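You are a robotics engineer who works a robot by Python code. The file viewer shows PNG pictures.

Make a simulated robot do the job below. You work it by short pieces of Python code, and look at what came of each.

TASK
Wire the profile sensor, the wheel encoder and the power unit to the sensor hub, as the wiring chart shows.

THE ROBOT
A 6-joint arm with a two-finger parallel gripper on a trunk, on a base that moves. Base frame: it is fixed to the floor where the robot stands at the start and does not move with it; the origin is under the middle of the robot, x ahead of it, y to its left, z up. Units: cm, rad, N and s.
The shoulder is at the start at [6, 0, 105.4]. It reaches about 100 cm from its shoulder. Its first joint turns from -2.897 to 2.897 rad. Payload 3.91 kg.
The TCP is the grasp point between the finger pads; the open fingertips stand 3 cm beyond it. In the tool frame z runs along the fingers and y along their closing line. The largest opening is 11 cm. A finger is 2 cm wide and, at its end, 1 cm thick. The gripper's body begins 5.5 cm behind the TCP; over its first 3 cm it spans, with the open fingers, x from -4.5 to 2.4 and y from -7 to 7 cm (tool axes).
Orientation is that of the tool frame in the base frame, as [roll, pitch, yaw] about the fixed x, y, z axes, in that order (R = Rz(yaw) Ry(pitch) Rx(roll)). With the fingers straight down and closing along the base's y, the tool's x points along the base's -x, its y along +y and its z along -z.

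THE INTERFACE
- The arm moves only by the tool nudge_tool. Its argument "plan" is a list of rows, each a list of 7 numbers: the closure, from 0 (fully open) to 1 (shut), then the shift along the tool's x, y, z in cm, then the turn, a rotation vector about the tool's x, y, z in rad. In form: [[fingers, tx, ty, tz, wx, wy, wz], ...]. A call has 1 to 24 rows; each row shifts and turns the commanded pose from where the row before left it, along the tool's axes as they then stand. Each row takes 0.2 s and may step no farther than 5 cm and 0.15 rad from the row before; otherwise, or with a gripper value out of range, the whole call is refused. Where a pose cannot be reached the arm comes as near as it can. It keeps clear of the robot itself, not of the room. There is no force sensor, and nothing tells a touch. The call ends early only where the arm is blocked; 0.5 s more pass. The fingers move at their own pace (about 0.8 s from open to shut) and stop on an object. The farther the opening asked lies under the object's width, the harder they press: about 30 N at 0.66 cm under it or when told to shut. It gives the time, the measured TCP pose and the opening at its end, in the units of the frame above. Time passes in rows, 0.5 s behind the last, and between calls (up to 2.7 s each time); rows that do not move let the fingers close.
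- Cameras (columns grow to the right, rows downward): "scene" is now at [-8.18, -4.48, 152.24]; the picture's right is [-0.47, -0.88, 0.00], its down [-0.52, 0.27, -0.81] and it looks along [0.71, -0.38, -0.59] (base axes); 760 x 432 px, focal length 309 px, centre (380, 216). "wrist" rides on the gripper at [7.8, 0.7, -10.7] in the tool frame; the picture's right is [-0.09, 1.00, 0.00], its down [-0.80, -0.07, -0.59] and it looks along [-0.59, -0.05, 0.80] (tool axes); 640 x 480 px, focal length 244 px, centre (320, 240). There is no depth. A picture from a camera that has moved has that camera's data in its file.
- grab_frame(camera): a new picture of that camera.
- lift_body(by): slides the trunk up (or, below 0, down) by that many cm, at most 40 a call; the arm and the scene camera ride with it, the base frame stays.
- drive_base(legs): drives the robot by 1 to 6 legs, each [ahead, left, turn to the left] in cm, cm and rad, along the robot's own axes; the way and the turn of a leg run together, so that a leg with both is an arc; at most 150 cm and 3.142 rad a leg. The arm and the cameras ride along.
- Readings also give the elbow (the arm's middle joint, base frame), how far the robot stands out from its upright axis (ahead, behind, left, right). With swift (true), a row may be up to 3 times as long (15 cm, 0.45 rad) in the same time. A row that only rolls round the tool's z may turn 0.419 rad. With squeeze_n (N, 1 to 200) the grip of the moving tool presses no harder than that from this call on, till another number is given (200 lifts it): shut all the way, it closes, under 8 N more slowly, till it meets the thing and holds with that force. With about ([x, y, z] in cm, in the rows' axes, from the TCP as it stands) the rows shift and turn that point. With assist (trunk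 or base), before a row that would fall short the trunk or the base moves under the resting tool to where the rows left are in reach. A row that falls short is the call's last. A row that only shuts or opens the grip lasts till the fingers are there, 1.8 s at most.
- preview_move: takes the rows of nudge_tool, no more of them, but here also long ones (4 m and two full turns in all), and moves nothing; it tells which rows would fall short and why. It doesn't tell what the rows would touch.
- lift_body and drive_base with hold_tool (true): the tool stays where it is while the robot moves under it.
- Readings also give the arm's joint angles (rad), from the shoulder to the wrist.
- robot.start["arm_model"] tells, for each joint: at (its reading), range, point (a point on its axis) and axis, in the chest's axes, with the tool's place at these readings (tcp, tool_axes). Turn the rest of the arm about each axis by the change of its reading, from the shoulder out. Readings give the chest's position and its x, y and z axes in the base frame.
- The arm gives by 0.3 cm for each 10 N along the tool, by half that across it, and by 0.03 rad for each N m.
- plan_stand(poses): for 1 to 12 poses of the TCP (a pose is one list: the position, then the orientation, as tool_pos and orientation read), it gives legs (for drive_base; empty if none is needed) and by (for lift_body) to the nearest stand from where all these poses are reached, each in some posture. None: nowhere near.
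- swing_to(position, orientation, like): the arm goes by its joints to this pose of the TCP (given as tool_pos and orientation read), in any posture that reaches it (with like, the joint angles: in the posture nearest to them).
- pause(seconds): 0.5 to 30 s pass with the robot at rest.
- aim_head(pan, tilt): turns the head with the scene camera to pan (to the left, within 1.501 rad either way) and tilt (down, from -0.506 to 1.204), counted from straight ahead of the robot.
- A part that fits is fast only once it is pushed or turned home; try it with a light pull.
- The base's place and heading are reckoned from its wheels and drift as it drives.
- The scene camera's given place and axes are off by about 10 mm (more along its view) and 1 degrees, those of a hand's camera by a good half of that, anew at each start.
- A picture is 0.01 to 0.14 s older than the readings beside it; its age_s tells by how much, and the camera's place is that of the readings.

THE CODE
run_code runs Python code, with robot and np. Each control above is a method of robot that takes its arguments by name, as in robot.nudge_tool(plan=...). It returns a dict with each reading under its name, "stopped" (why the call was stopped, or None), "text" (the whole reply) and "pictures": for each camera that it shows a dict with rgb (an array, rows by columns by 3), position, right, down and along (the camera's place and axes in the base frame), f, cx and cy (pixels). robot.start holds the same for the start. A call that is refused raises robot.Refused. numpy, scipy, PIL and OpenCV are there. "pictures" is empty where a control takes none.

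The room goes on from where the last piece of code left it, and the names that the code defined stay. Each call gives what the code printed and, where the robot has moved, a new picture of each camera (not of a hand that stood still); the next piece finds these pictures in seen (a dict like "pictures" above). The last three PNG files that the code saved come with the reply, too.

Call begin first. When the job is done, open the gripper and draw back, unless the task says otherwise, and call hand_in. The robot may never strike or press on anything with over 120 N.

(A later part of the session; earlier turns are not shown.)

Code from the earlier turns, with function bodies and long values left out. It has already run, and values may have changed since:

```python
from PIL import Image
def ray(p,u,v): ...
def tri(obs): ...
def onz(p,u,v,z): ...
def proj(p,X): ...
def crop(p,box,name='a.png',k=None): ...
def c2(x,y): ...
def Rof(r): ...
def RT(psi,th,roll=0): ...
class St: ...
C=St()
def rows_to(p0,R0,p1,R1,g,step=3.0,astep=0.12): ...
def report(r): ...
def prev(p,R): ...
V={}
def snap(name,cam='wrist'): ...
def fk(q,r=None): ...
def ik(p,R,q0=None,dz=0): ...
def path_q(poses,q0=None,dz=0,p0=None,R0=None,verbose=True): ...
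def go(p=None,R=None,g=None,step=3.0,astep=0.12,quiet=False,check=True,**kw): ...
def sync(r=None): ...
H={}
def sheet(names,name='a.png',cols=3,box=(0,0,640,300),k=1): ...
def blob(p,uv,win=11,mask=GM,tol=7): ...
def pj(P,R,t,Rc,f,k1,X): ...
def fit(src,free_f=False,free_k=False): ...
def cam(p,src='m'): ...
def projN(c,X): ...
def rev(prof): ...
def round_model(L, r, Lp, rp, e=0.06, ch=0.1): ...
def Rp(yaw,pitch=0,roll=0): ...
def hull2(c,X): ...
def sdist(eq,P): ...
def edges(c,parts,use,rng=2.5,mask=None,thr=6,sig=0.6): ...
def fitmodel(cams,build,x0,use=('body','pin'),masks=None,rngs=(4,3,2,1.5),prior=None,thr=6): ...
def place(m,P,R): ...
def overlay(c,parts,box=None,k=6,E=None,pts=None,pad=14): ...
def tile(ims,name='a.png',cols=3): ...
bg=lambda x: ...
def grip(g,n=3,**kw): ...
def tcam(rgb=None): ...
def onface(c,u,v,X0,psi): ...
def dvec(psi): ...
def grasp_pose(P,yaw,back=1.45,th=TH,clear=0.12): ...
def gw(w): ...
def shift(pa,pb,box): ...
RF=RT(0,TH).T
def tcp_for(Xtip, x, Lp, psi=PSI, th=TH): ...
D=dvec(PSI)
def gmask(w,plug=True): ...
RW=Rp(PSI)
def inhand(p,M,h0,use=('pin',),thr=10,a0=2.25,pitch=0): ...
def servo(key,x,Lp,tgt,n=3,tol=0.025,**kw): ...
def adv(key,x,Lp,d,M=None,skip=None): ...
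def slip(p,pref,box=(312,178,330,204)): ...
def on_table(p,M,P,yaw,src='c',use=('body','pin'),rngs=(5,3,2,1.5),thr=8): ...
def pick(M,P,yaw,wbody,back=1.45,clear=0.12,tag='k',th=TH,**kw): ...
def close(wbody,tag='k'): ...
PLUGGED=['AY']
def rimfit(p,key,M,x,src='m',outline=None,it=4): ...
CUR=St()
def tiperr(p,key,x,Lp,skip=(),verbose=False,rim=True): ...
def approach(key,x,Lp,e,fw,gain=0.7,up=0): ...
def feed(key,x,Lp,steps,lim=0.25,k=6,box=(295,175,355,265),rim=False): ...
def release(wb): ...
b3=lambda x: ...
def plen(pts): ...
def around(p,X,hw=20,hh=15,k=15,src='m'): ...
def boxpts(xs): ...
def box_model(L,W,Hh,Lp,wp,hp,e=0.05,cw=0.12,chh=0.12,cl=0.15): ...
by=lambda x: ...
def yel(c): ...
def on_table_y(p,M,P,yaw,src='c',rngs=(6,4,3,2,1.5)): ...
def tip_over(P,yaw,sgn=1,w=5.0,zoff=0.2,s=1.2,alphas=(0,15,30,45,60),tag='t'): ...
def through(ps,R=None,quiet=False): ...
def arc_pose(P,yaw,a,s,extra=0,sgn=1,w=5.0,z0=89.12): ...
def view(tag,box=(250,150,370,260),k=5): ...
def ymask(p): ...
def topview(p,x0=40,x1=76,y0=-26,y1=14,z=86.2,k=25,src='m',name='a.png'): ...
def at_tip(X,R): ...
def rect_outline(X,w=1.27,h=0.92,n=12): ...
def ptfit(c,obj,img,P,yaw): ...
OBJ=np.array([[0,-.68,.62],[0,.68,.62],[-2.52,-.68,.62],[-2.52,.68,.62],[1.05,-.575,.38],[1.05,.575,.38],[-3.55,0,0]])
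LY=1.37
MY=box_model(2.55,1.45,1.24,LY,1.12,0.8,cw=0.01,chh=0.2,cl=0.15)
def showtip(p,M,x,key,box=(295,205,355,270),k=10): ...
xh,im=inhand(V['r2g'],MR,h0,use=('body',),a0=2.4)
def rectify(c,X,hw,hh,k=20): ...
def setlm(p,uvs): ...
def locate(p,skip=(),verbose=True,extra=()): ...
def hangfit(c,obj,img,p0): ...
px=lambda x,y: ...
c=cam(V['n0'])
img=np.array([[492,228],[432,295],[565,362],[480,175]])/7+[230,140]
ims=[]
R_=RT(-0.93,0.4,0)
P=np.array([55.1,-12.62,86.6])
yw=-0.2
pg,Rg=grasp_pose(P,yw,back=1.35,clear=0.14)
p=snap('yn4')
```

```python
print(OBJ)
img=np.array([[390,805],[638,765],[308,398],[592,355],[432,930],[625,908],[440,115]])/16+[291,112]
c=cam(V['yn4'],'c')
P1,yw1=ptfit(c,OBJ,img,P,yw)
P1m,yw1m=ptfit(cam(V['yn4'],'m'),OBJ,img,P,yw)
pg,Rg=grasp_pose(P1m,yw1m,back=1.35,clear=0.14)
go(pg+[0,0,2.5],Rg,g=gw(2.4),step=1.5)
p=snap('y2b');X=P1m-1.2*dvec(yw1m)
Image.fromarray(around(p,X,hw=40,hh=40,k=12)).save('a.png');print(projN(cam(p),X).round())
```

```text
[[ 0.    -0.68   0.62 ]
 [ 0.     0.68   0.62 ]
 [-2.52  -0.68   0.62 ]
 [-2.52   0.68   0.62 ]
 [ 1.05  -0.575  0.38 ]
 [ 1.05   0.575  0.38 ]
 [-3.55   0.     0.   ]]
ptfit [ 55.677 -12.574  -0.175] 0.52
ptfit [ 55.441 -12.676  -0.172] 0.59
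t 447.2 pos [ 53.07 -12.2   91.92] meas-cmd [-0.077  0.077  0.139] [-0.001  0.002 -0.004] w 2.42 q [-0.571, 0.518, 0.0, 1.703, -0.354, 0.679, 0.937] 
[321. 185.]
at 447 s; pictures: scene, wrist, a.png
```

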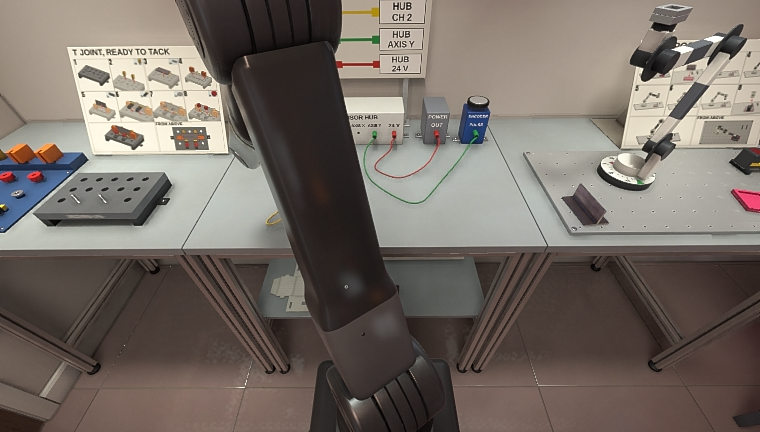

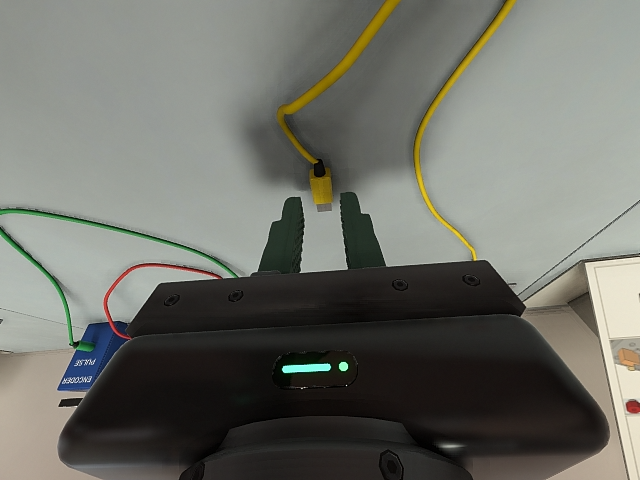

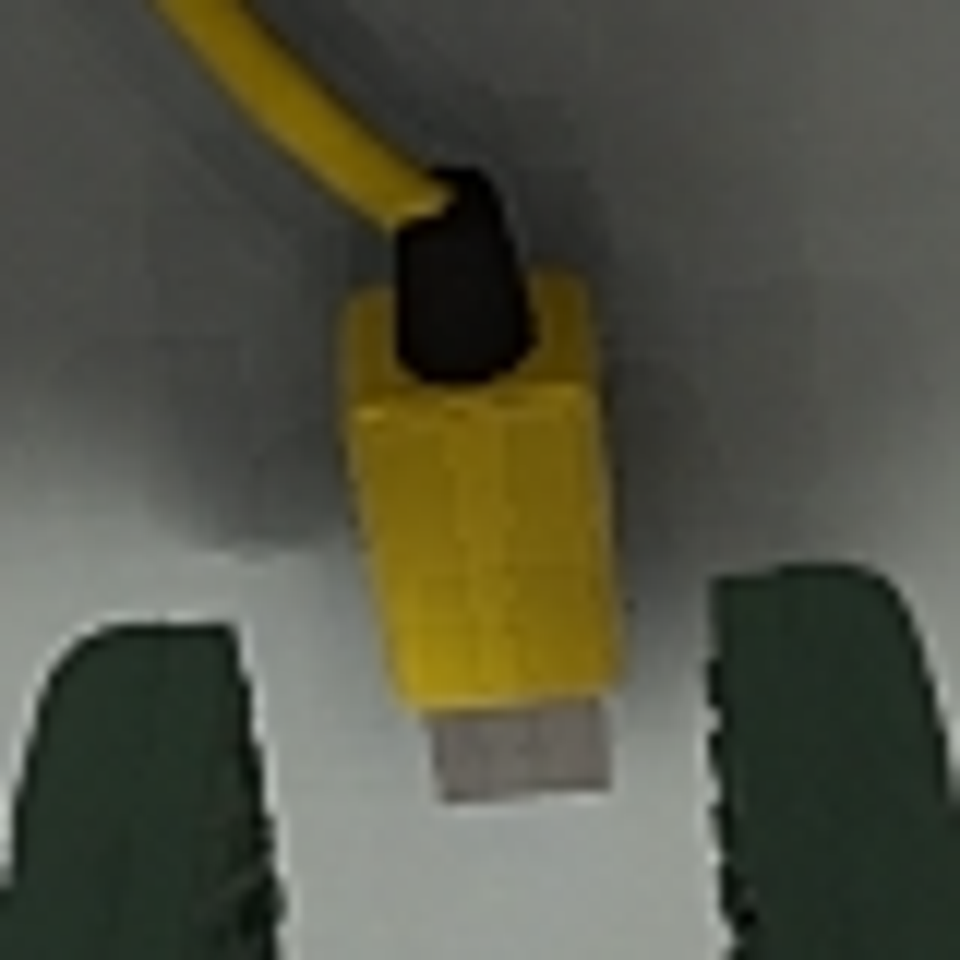

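```python
img=np.array([[402,715],[622,690],[345,415],[600,383],[440,803],[612,788],[458,190]])/12+[281,145]
P2,yw2=ptfit(cam(V['y2b'],'c'),OBJ,img,P1m,yw1m)
P2m,yw2m=ptfit(cam(V['y2b'],'m'),OBJ,img,P1m,yw1m)
pg,Rg=grasp_pose(P2,yw2,back=1.35,clear=0.14);pg=pg+0.08*Rg[:,1];print(pg,V['y1e']['cp'],V['y1e']['mp'])
go(pg+[0,0,0.8],Rg,step=1,quiet=True);go(pg,Rg,step=0.4);p=snap('y2e')
tile([overlay(cam(V[n]),{},box=(280,160,365,270),k=8) for n in('y1e','y2e')])
```

```text
ptfit [ 55.557 -12.666  -0.168] 0.52
ptfit [ 55.597 -12.633  -0.171] 0.56
[ 53.274 -12.199  89.281] [65.311 -7.457 89.301] [65.2  -7.66 89.24]
t 448.6 pos [ 53.25 -12.27  89.35] meas-cmd [-0.024 -0.071  0.069] [-0.003  0.005 -0.   ] w 2.42 q [-0.564, 0.565, 0.0, 1.728, -0.382, 0.611, 0.96]
at 449 s; pictures: scene, wrist, a.png
```

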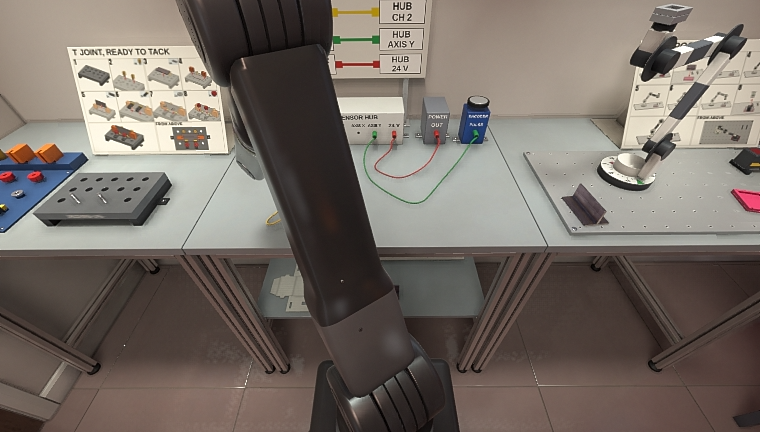

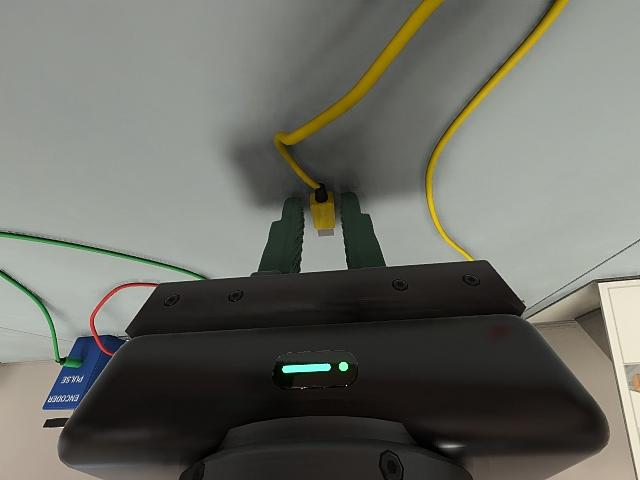

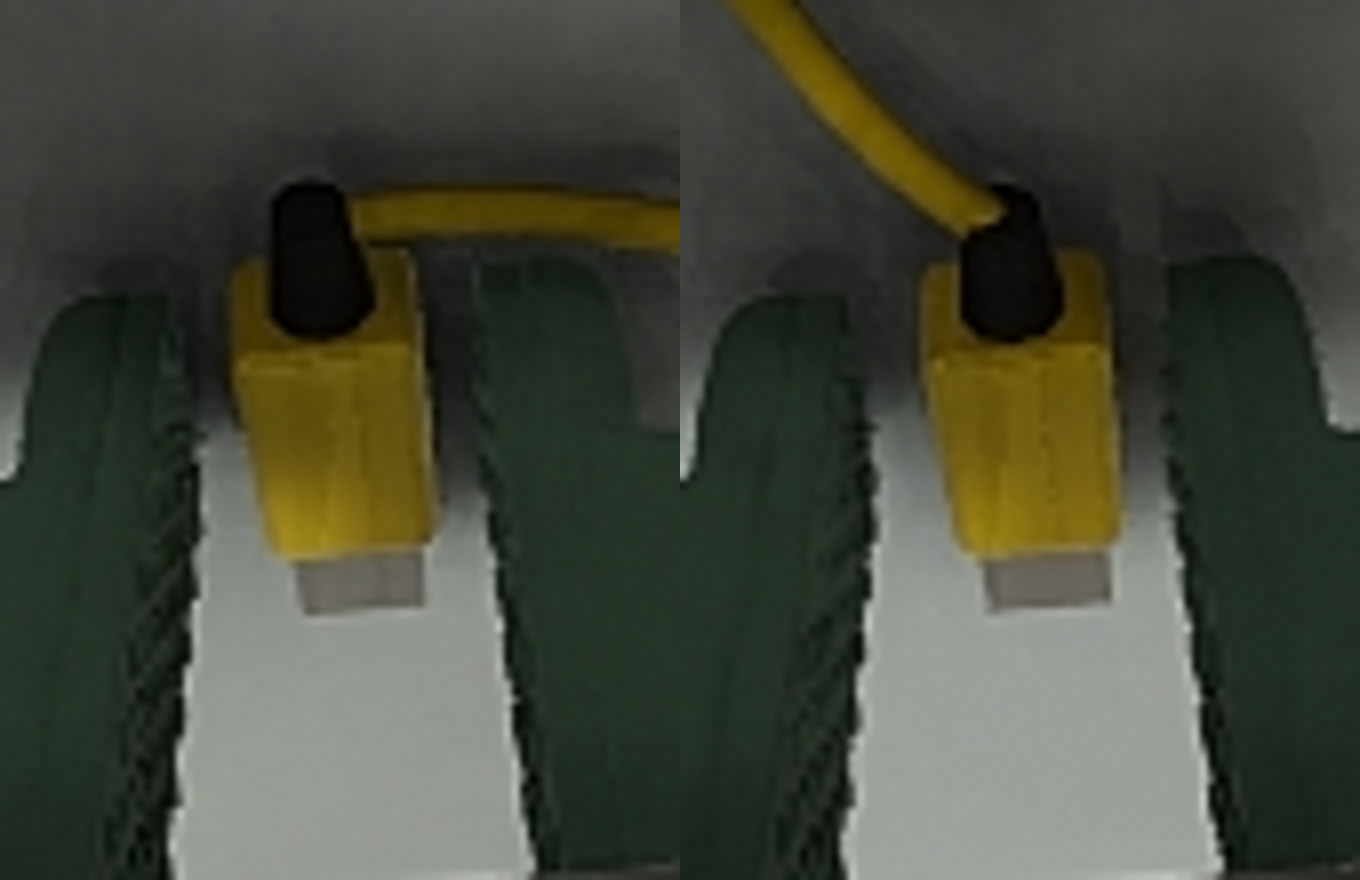

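```python
print('old xh',xh)
p=close(1.4,'y2')
xh,im=inhand(V['y2g'],MY,-2.76,use=('pin',),a0=2.4);xh[1]+=0.012
tile([overlay(cam(V[n]),{},box=(290,170,355,250),k=10) for n in('y1g','y2g')]+[im])
```

```text
old xh [ 2.668 -0.08  -2.73  -0.002  0.   ]
t 449.4 pos [ 53.29 -12.22  89.4 ] meas-cmd [ 0.016 -0.021  0.119] [-0.004 -0.005 -0.   ] w 1.75 q [-0.565, 0.564, 0.0, 1.731, -0.396, 0.602, 0.974] 
t 451.0 pos [ 53.25 -12.27  89.35] meas-cmd [-0.024 -0.071  0.069] [-0.005 -0.001 -0.   ] w 1.39 q [-0.565, 0.564, 0.0, 1.733, -0.398, 0.602, 0.974] 
t 452.0 pos [ 53.14 -12.19  91.94] meas-cmd [-0.134  0.009  0.159] [-0.005 -0.001  0.002] w 1.39 q [-0.567, 0.522, 0.0, 1.703, -0.361, 0.67, 0.932] 
inhand [ 2.275  0.011 -2.76   0.     0.   ] 0.6005608320417739
at 452 s; pictures: scene, wrist, b.png, a.png
```

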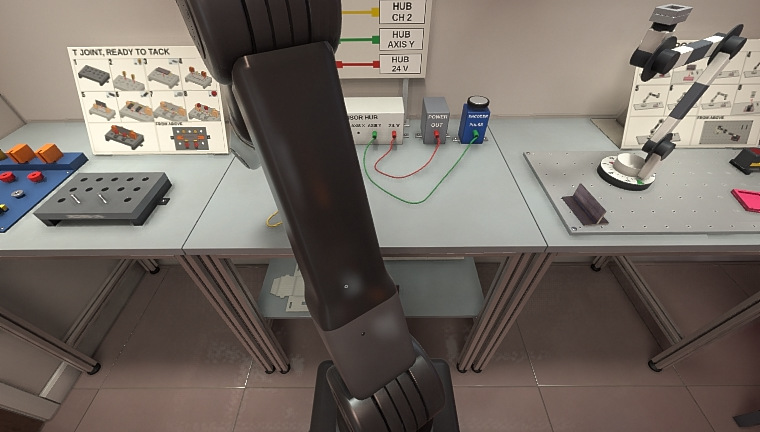

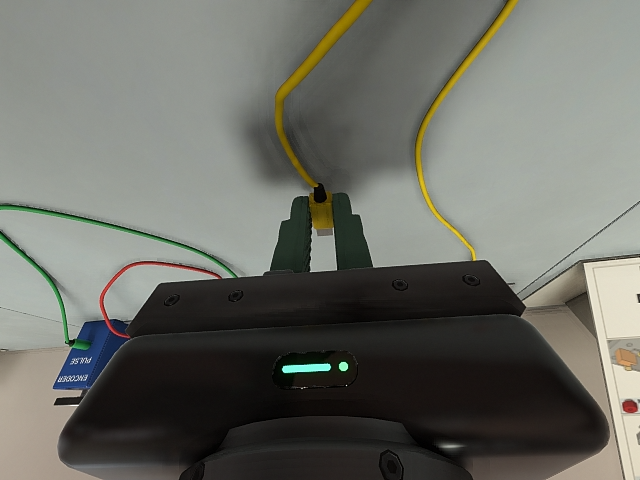

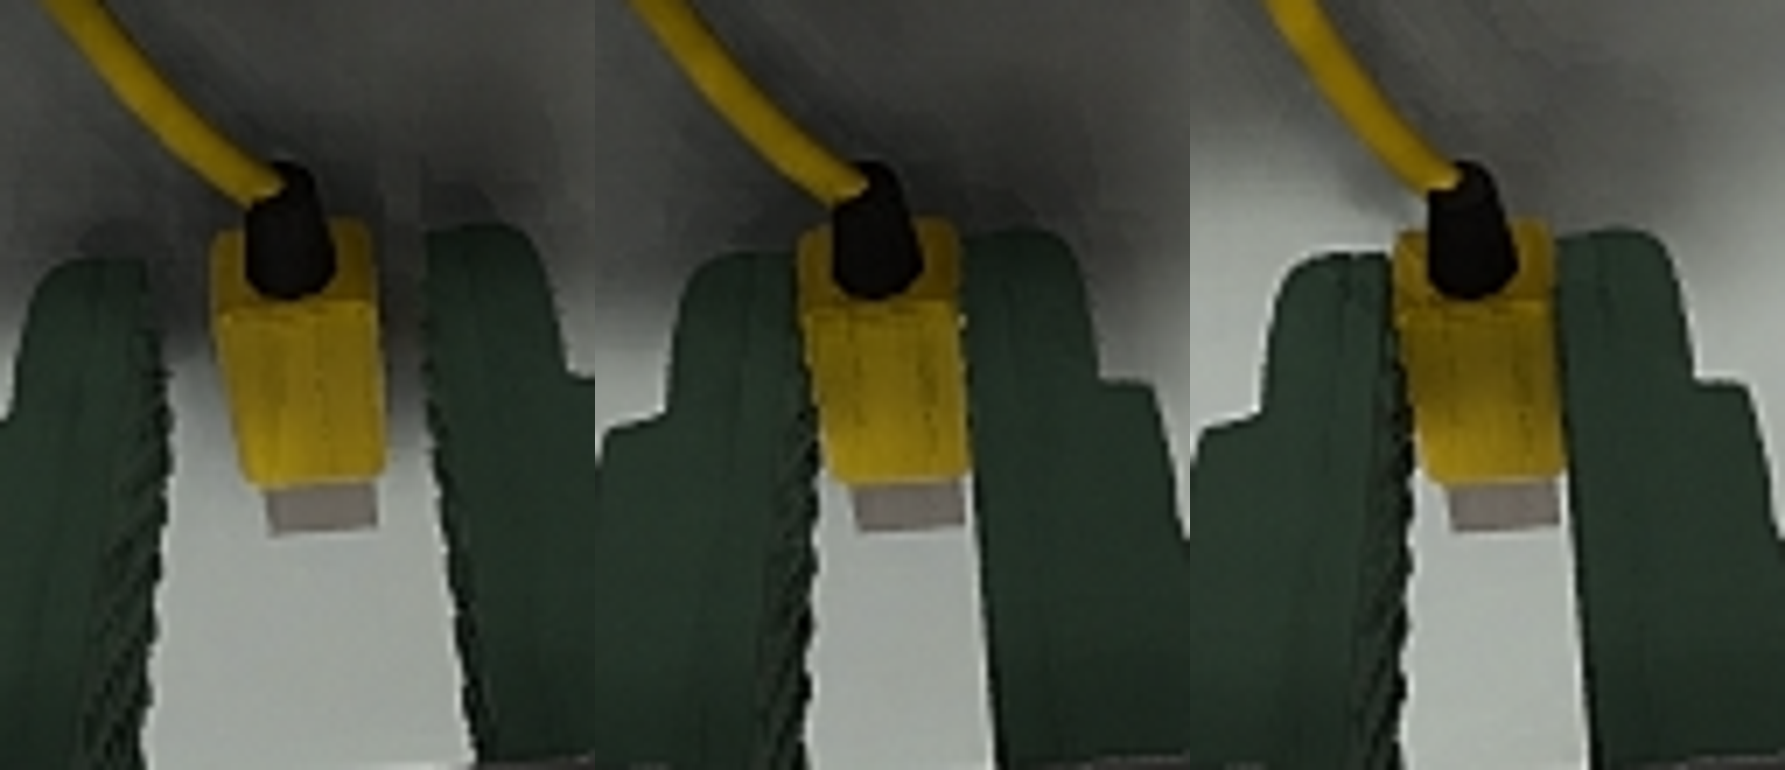

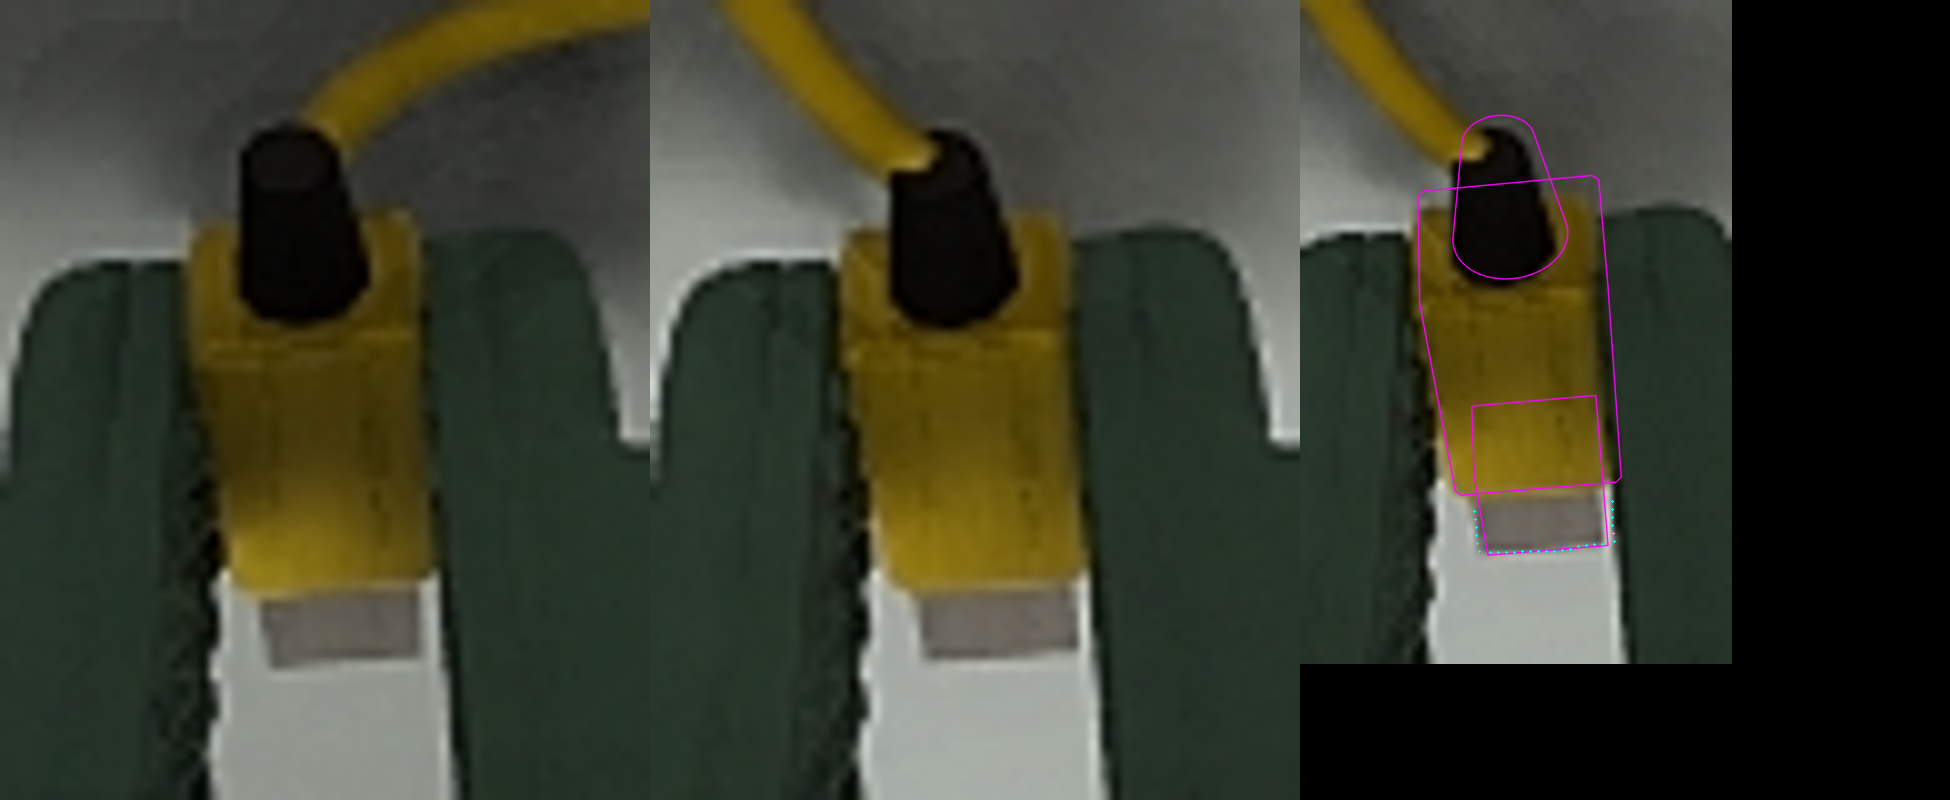

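```python
def inh2(p,x0=(2.29,-0.07,0),h0=-2.76):
    c=tcam(p['rgb']);b=lambda x:place(MY,RF@[x[0],x[1],h0],RF@Rp(x[2],0))
    x,rms,E=fitmodel([c],b,list(x0),use=('pin',),prior=lambda x:np.array([x[2]/0.005]),thr=10,rngs=(1.2,1.0,0.9))
    xx=np.array([x[0],x[1],h0,x[2],0]);print('inhand',xx,rms);return xx,overlay(c,b(x),E=E[0],box=(300,200,345,245),k=14)
x1_,i1=inh2(V['y1g'],(2.33,-0.1,0));x2_,i2=inh2(V['y2g'])
xh=x2_.copy();xh[1]+=0.012
CUR.M=MY;CUR.outline=rect_outline(H['CH2'],1.27,0.92)
pp,RR=tcp_for(H['CH2']-2.5*D,xh,LY);print(pp)
path_q([(np.array([60,-15,95.]),RR),(pp-3*D+[0,0,1],RR),(pp+4*D,RR)])
go(np.array([60,-15,95.]),RR,step=1.5,quiet=True)
go(pp-3*D+[0,0,1],RR,step=1.5)
x3_,i3=inh2(snap('y2h'));tile([i1,i2,i3])
```

```text
inhand [ 2.332 -0.093 -2.76   0.     0.   ] 0.1648328502590209
inhand [ 2.274 -0.039 -2.76   0.     0.   ] 0.19316836701585557
[ 72.893 -18.444  93.118]
end q [-0.294  0.93   0.883 -0.122  0.996  0.352] margin [2.339 1.129 0.848 2.558 1.011 2.196] min|q5| 0.7 res 0.0
t 455.5 pos [ 69.83 -18.3   94.19] meas-cmd [-0.07  -0.053  0.072] [-0.002 -0.004 -0.003] w 1.39 q [-0.328, 0.759, 0.0, 1.173, -0.152, 0.88, 0.417] 
inhand [ 2.276 -0.055 -2.76   0.     0.   ] 0.19949029636782292
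at 455 s; pictures: scene, wrist, a.png
```

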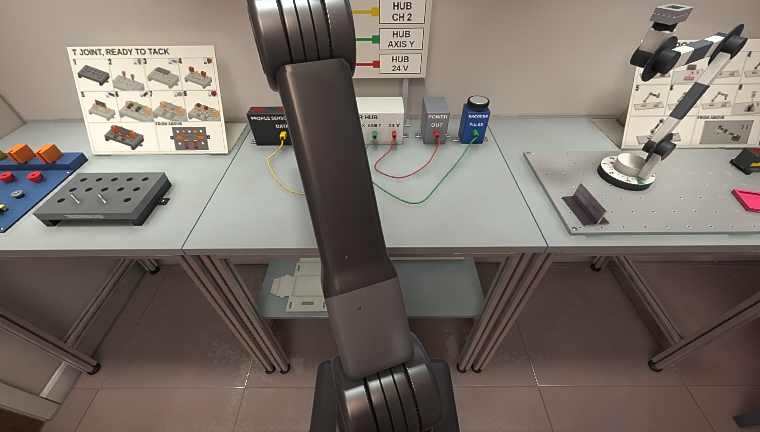

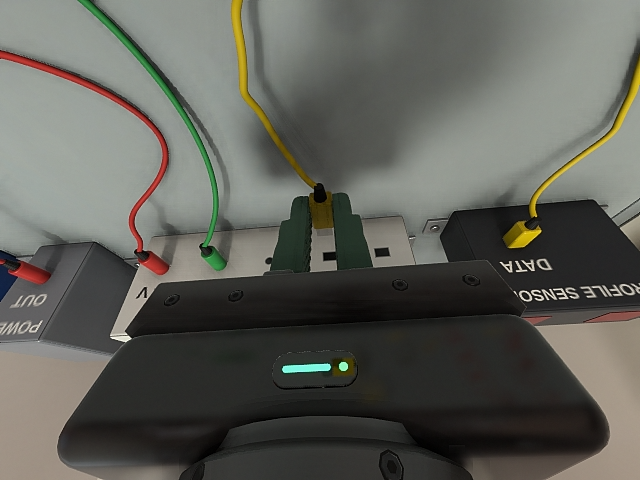

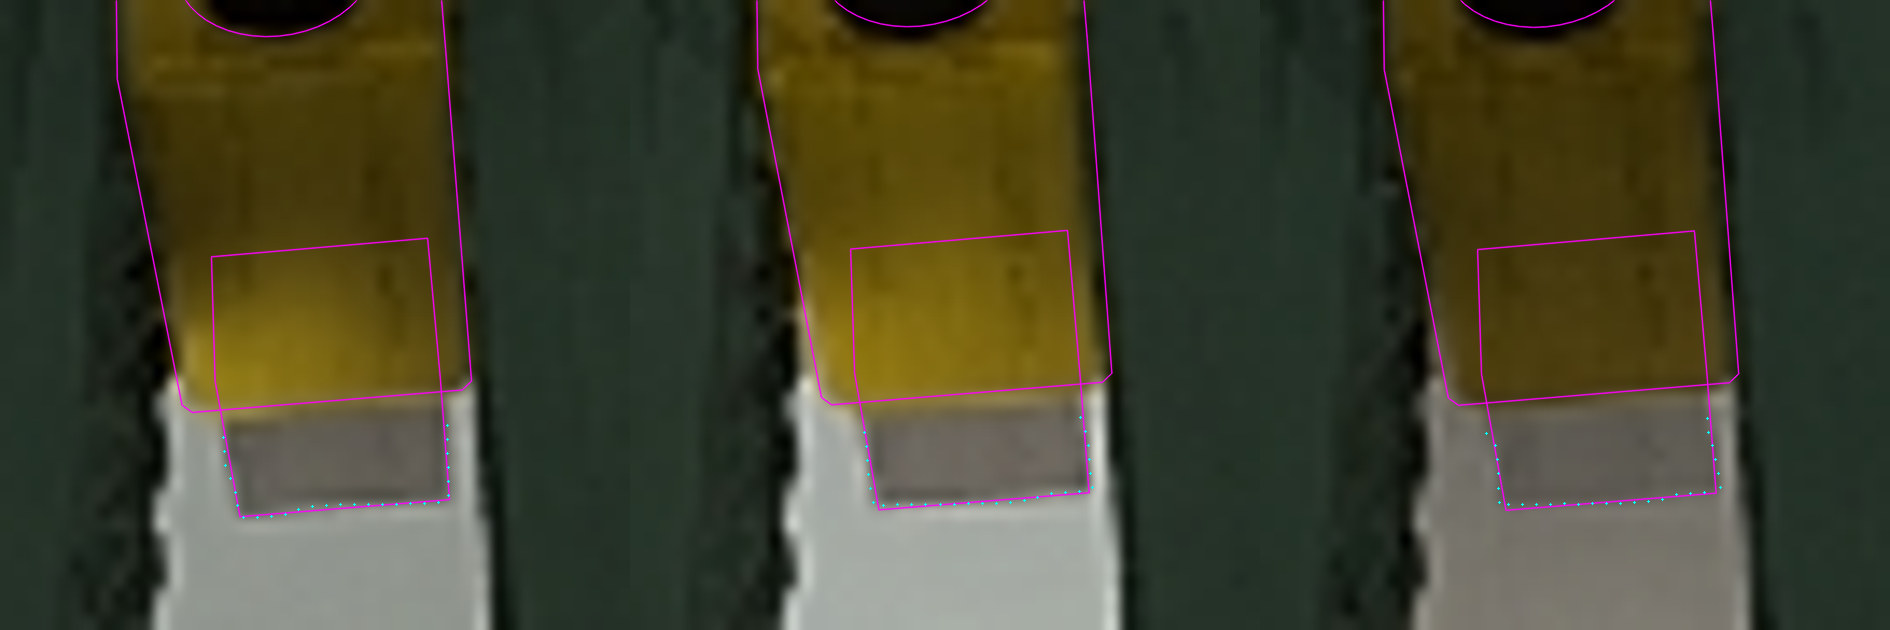

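```python
xh=np.array([2.275,-0.045,-2.76,0,0])
pp,RR=tcp_for(H['CH2']-2.5*D,xh,LY)
go(pp,RR,step=1);p=snap('s');e=tiperr(p,'CH2',xh,LY);ims=[showtip(p,MY,xh,'CH2',k=8)[1]]
for fw in(-1.8,-1.2,-0.8):
    p,e=approach('CH2',xh,LY,e,fw,gain=0.6);ims.append(showtip(p,MY,xh,'CH2',k=8)[1])
tile(ims,cols=4)
```

```text
t 456.7 pos [ 72.98 -18.5   93.37] meas-cmd [ 0.086 -0.074  0.252] [-0.002 -0.004 -0.003] w 1.39 q [-0.312, 0.833, 0.0, 1.065, -0.141, 0.913, 0.393] 
    rim [327.431 247.475] 36 0.03 tip-hole [-2.514 -0.028  0.208] yaw -0.004 up-pitch 0.003 vis-cmd [-0.022 -0.004  0.197]
    rim [326.697 244.694] 37 0.04 tip-hole [-1.77  -0.011  0.016] yaw -0.004 up-pitch 0.004 vis-cmd [ 0.004 -0.001  0.125]
    rim [325.993 240.74 ] 29 0.07 tip-hole [-1.247  0.006  0.068] yaw -0.004 up-pitch 0.005 vis-cmd [-0.043  0.01   0.186]
    rim [325.863 238.894] 24 0.05 tip-hole [-0.747 -0.012 -0.087] yaw -0.003 up-pitch 0.003 vis-cmd [ 0.012 -0.01   0.076]
at 459 s; pictures: scene, wrist, a.png
```

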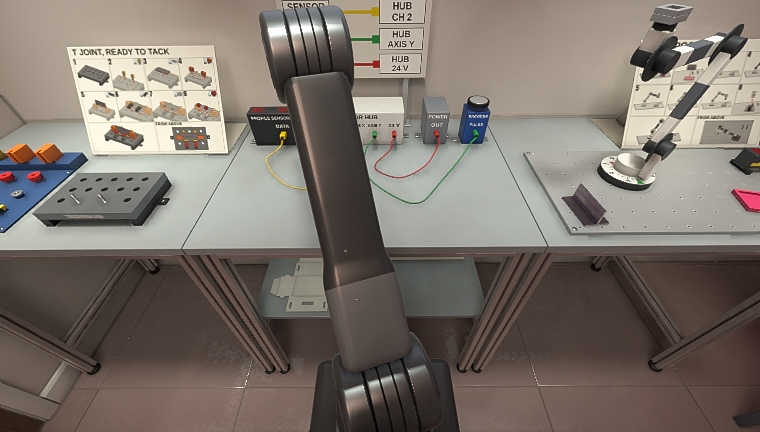

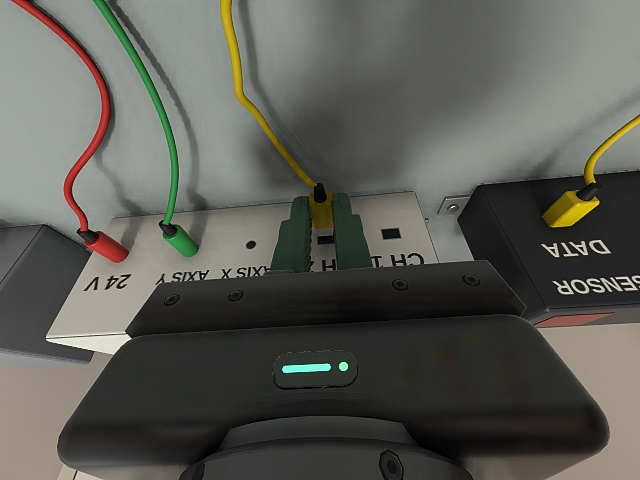

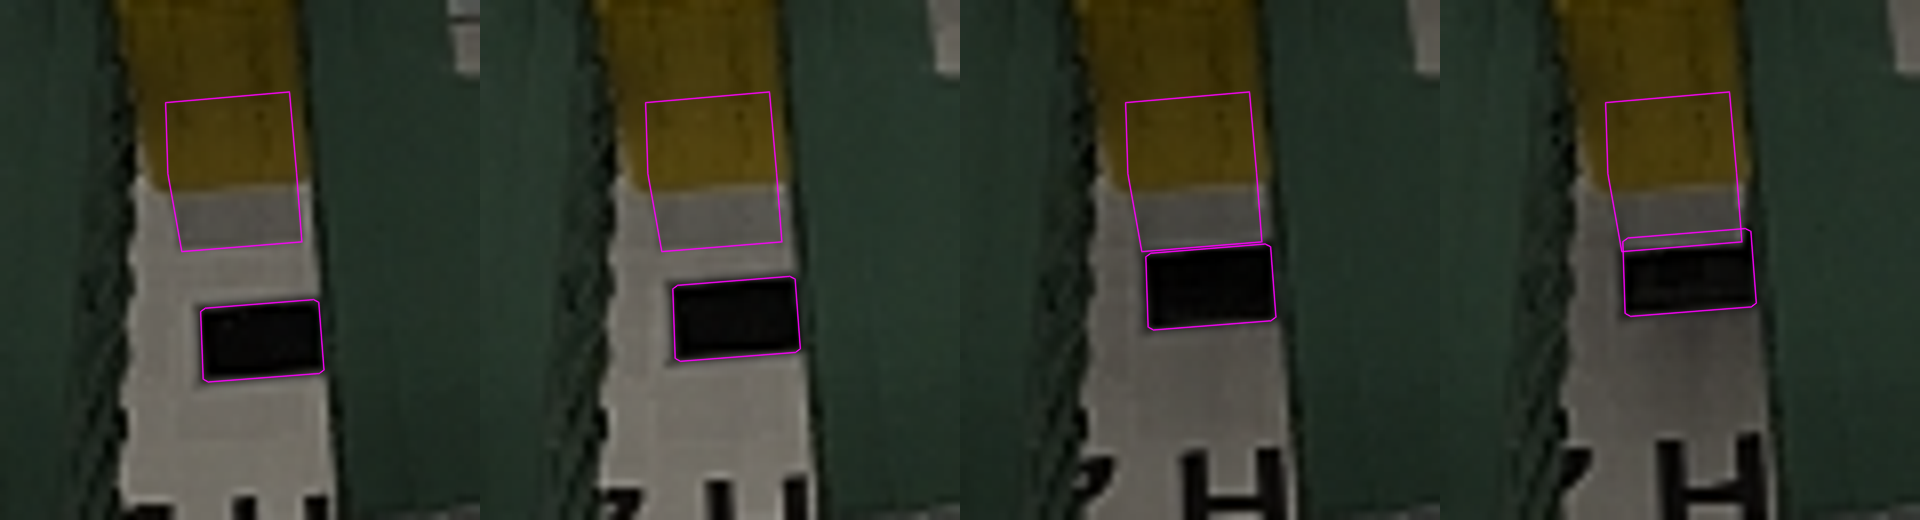

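```python
ims=[]
for fw in(-0.5,-0.25):
    p,e=approach('CH2',xh,LY,e,fw,gain=0.55);ims.append(showtip(p,MY,xh,'CH2',k=8)[1])
tile(ims,'b.png',cols=4)
if abs(e[1])<0.06 and abs(e[2])<0.13:
    p,e=feed('CH2',xh,LY,[[0.2,-0.5*e[1],-0.4*e[2]],0.2,0.2,0.2,0.2],lim=0.25)
```

```text
rim [325.935 236.256] 17 -0.0 tip-hole [-0.544 -0.046  0.03 ] yaw -0.004 up-pitch 0.003 vis-cmd [-0.03  -0.046  0.147]
    rim [325.107 235.519] 19 0.09 tip-hole [-0.291  0.019 -0.069] yaw -0.002 up-pitch 0.003 vis-cmd [-0.073 -0.016  0.061]
tip-hole [-0.099 -0.032  0.031] yaw -0.002 up-pitch 0.002 vis-cmd [-0.079 -0.061  0.137]
      slip [-0.005 -0.006] w 1.39
tip-hole [0.116 0.018 0.115] yaw -0.003 up-pitch 0.004 vis-cmd [-0.067 -0.005  0.217]
      slip [-0.005 -0.029] w 1.39
tip-hole [0.221 0.024 0.104] yaw -0.004 up-pitch 0.002 vis-cmd [-0.158  0.008  0.211]
      slip [-0.016 -0.044] w 1.39
tip-hole [0.429 0.025 0.112] yaw -0.004 up-pitch 0.002 vis-cmd [-0.149  0.01   0.221]
      slip [-0.01  -0.049] w 1.39
tip-hole [0.508 0.025 0.115] yaw -0.002 up-pitch -0.002 vis-cmd [-0.261  0.002  0.236]
      slip [-0.04  -0.078] w 1.39
at 463 s; pictures: scene, wrist, b.png, a.png
```

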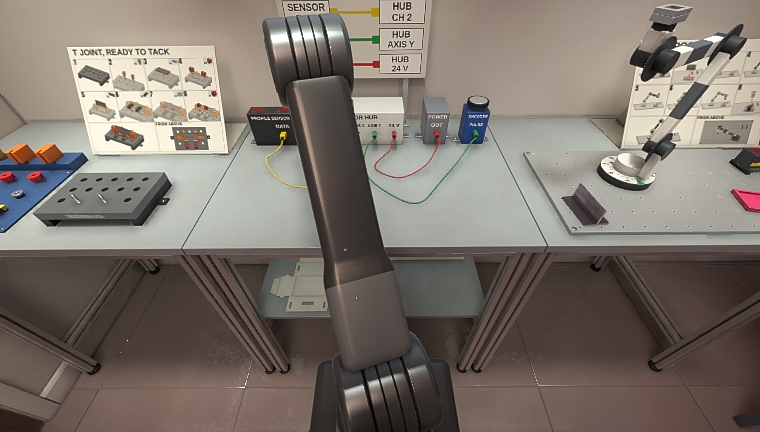

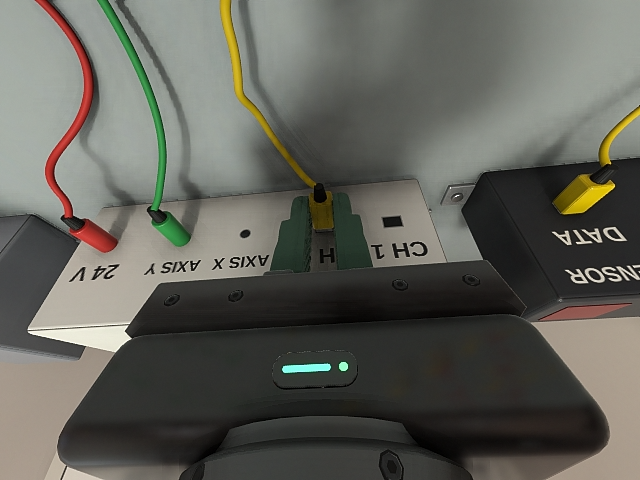

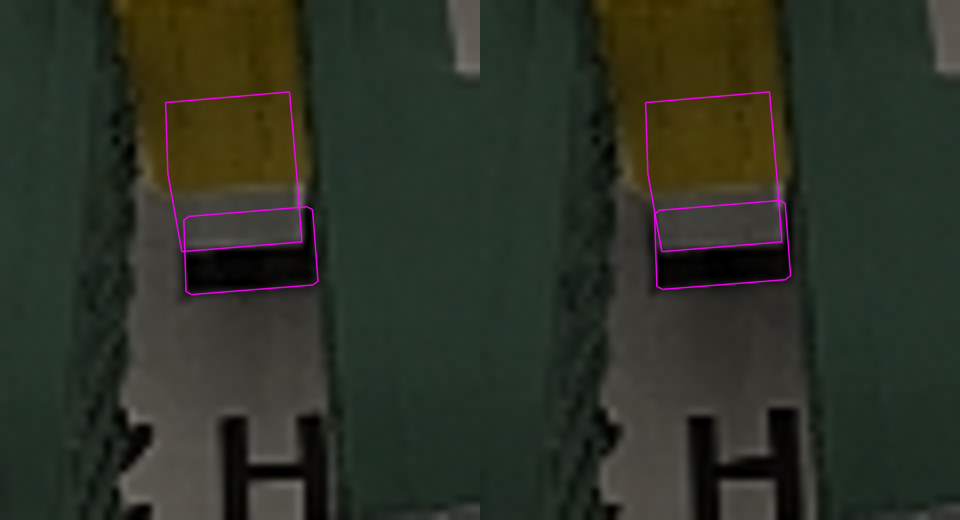

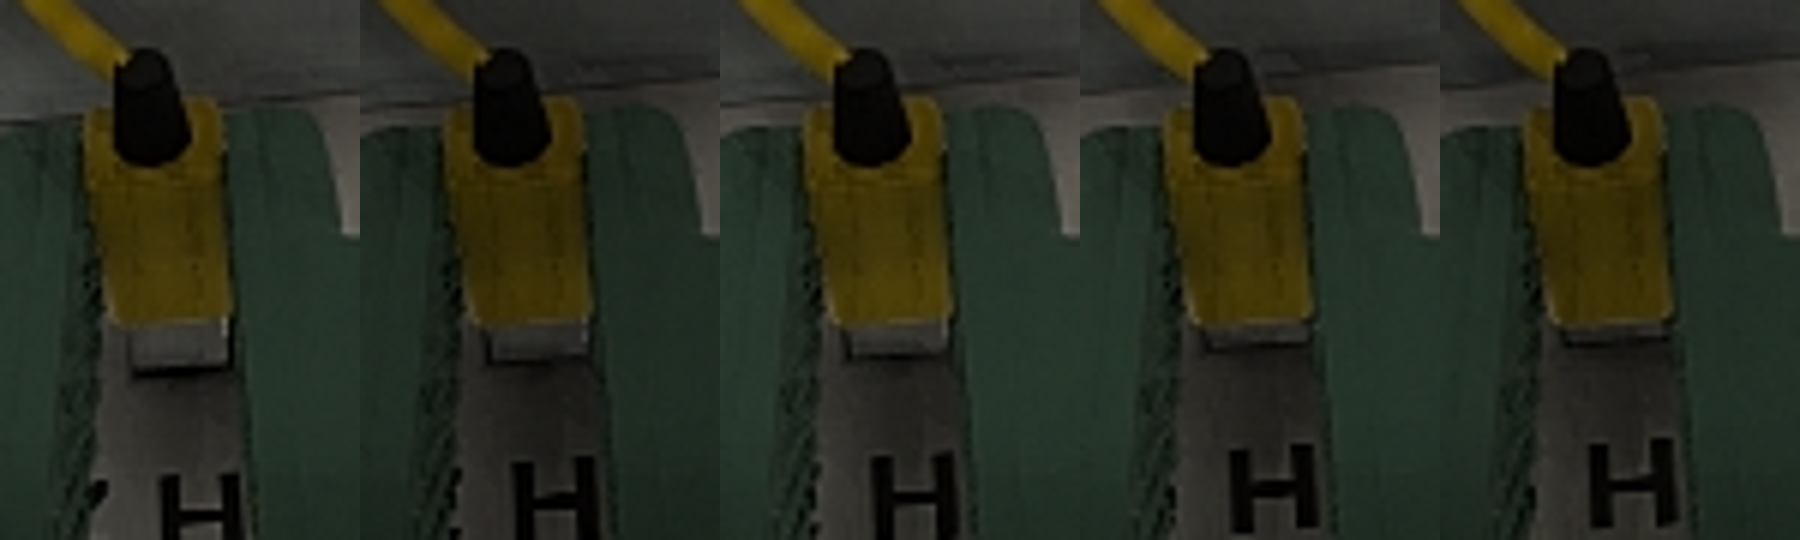

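```python
p,e=feed('CH2',xh,LY,[[0.2,0,0.06],0.2,0.2,0.2,0.2],lim=0.55)
```

```text
tip-hole [0.651 0.027 0.105] yaw -0.004 up-pitch -0.007 vis-cmd [-0.302  0.012  0.187]
      slip [-0.024 -0.026] w 1.39
tip-hole [0.86  0.021 0.11 ] yaw -0.003 up-pitch -0.008 vis-cmd [-0.291  0.002  0.194]
      slip [-0.056 -0.087] w 1.39
tip-hole [1.085 0.027 0.105] yaw -0.004 up-pitch -0.010 vis-cmd [-0.261  0.014  0.196]
      slip [-0.056 -0.021] w 1.39
tip-hole [1.108 0.028 0.105] yaw -0.005 up-pitch -0.010 vis-cmd [-0.437  0.018  0.195]
      slip [-0.001  0.03 ] w 1.39
tip-hole [1.111 0.028 0.102] yaw -0.005 up-pitch -0.018 vis-cmd [-0.612  0.019  0.221]
      slip [-0.019  0.039] w 1.39
at 465 s; pictures: scene, wrist, a.png
```

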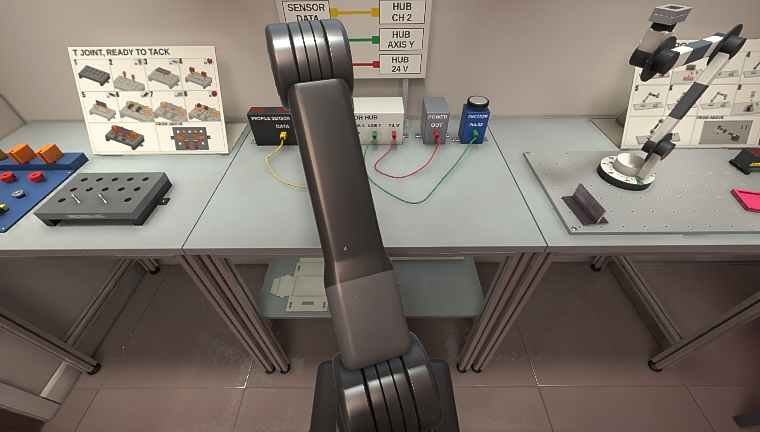

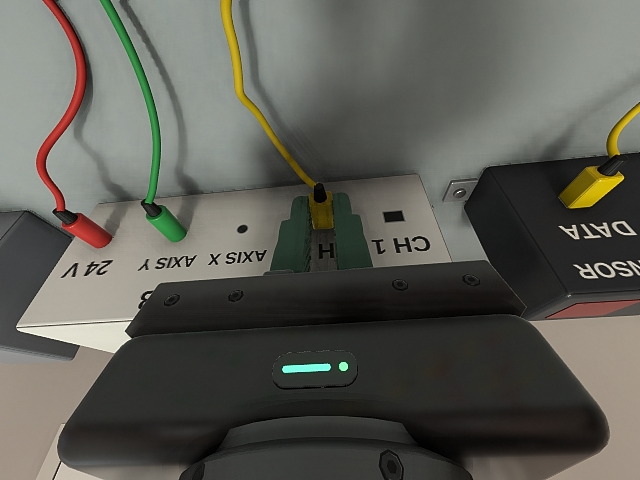

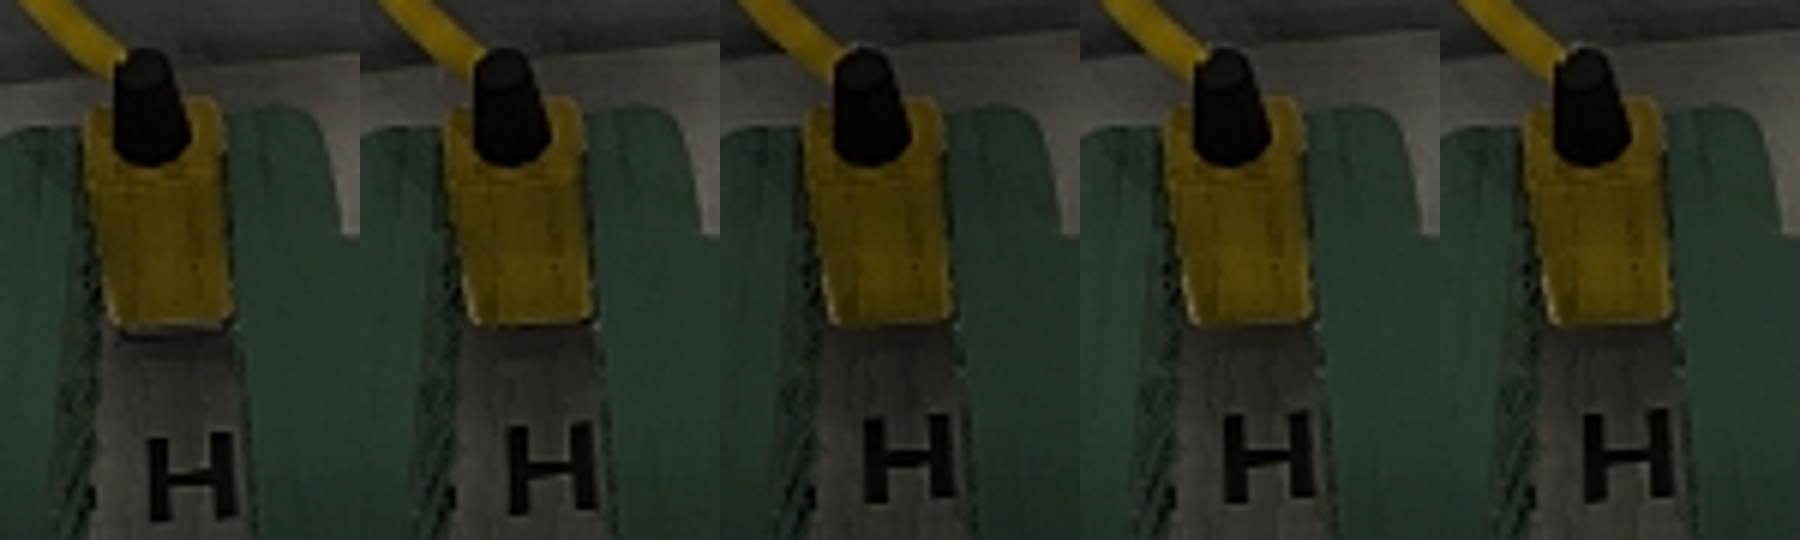

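```python
p,e=feed('CH2',xh,LY,[0.18,-0.72,-0.18,0.62,-0.4],lim=0.95)
```

```text
tip-hole [1.115 0.03  0.1  ] yaw -0.006 up-pitch -0.020 vis-cmd [-0.783  0.028  0.226]
      slip [0.009 0.019] w 1.39
tip-hole [1.111 0.029 0.111] yaw -0.004 up-pitch -0.007 vis-cmd [-0.103  0.012  0.19 ]
      slip [-0.005 -0.028] w 1.39
tip-hole [1.114 0.031 0.11 ] yaw -0.005 up-pitch -0.002 vis-cmd [0.066 0.02  0.171]
      slip [-0.011 -0.023] w 1.39
tip-hole [1.116 0.03  0.101] yaw -0.004 up-pitch -0.012 vis-cmd [-0.525  0.017  0.199]
      slip [-0.    -0.022] w 1.39
tip-hole [1.114 0.031 0.105] yaw -0.004 up-pitch -0.006 vis-cmd [-0.143  0.017  0.181]
      slip [-0.006 -0.04 ] w 1.39
at 468 s; pictures: scene, wrist, a.png
```

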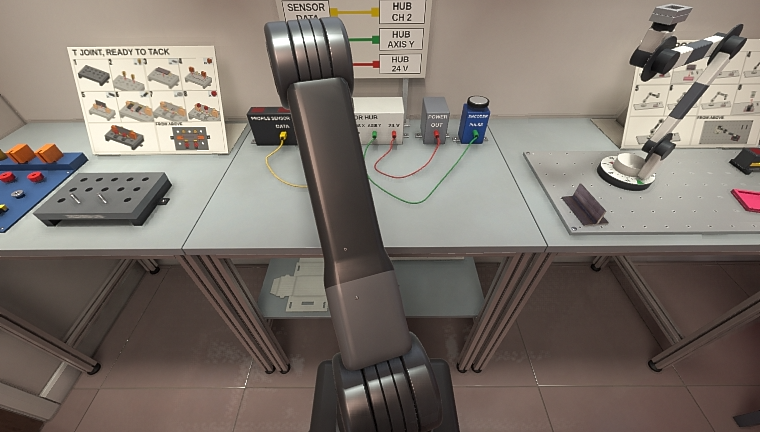

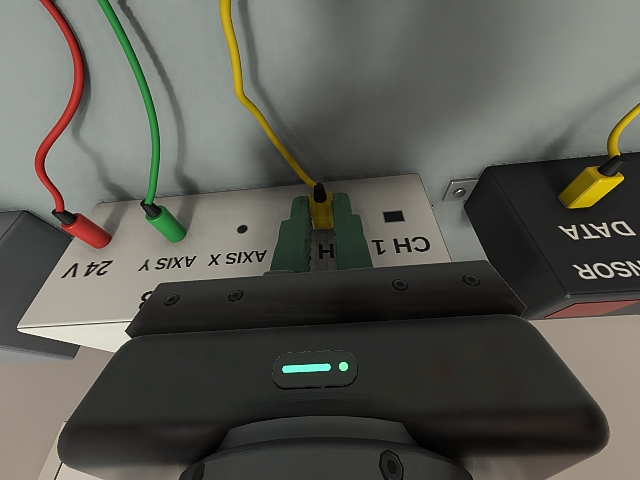

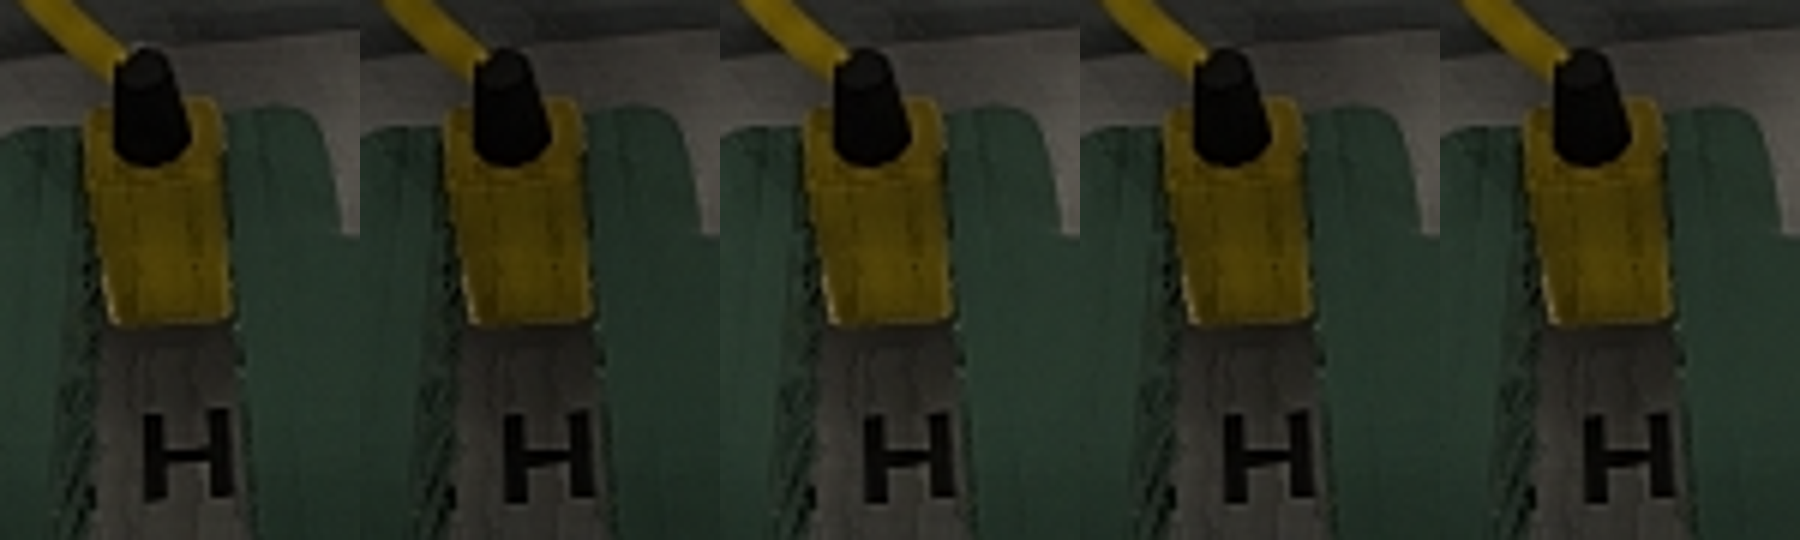

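```python
p=release(1.45);PLUGGED.append('CH2')
go(C.p+RW@[-2,0,1.5],step=1,quiet=True)
pv=H['CH2']+RW@[-5.0,-11.0,4.2];go(np.array([C.p[0]-2,C.p[1],C.p[2]]),step=1.5,quiet=True)
print(C.p,pv)
p=snap('chk0')
Image.fromarray(p['rgb']).resize((1280,960),Image.BICUBIC).save('a.png')
```

```text
t 469.6 pos [ 76.75 -18.52  93.1 ] meas-cmd [0.089 0.113 0.038] [-0.003  0.004  0.003] w 1.78 q [-0.295, 0.922, 0.0, 0.895, -0.124, 0.997, 0.349] 
t 470.6 pos [ 76.7  -18.56  93.09] meas-cmd [0.039 0.073 0.028] [-0.004 -0.002  0.003] w 2.79 q [-0.297, 0.918, 0.0, 0.906, -0.127, 0.983, 0.353] 
t 473.4 pos [ 73.59 -18.34  98.27] meas-cmd [0.122 0.082 0.108] [-0.005 -0.005  0.004] w 2.79 q [-0.312, 0.803, 0.0, 0.969, -0.129, 1.035, 0.363] 
[ 69.473 -18.29   99.662] [ 73.308 -29.523  94.558]
at 475 s; pictures: scene, wrist, a.png
```

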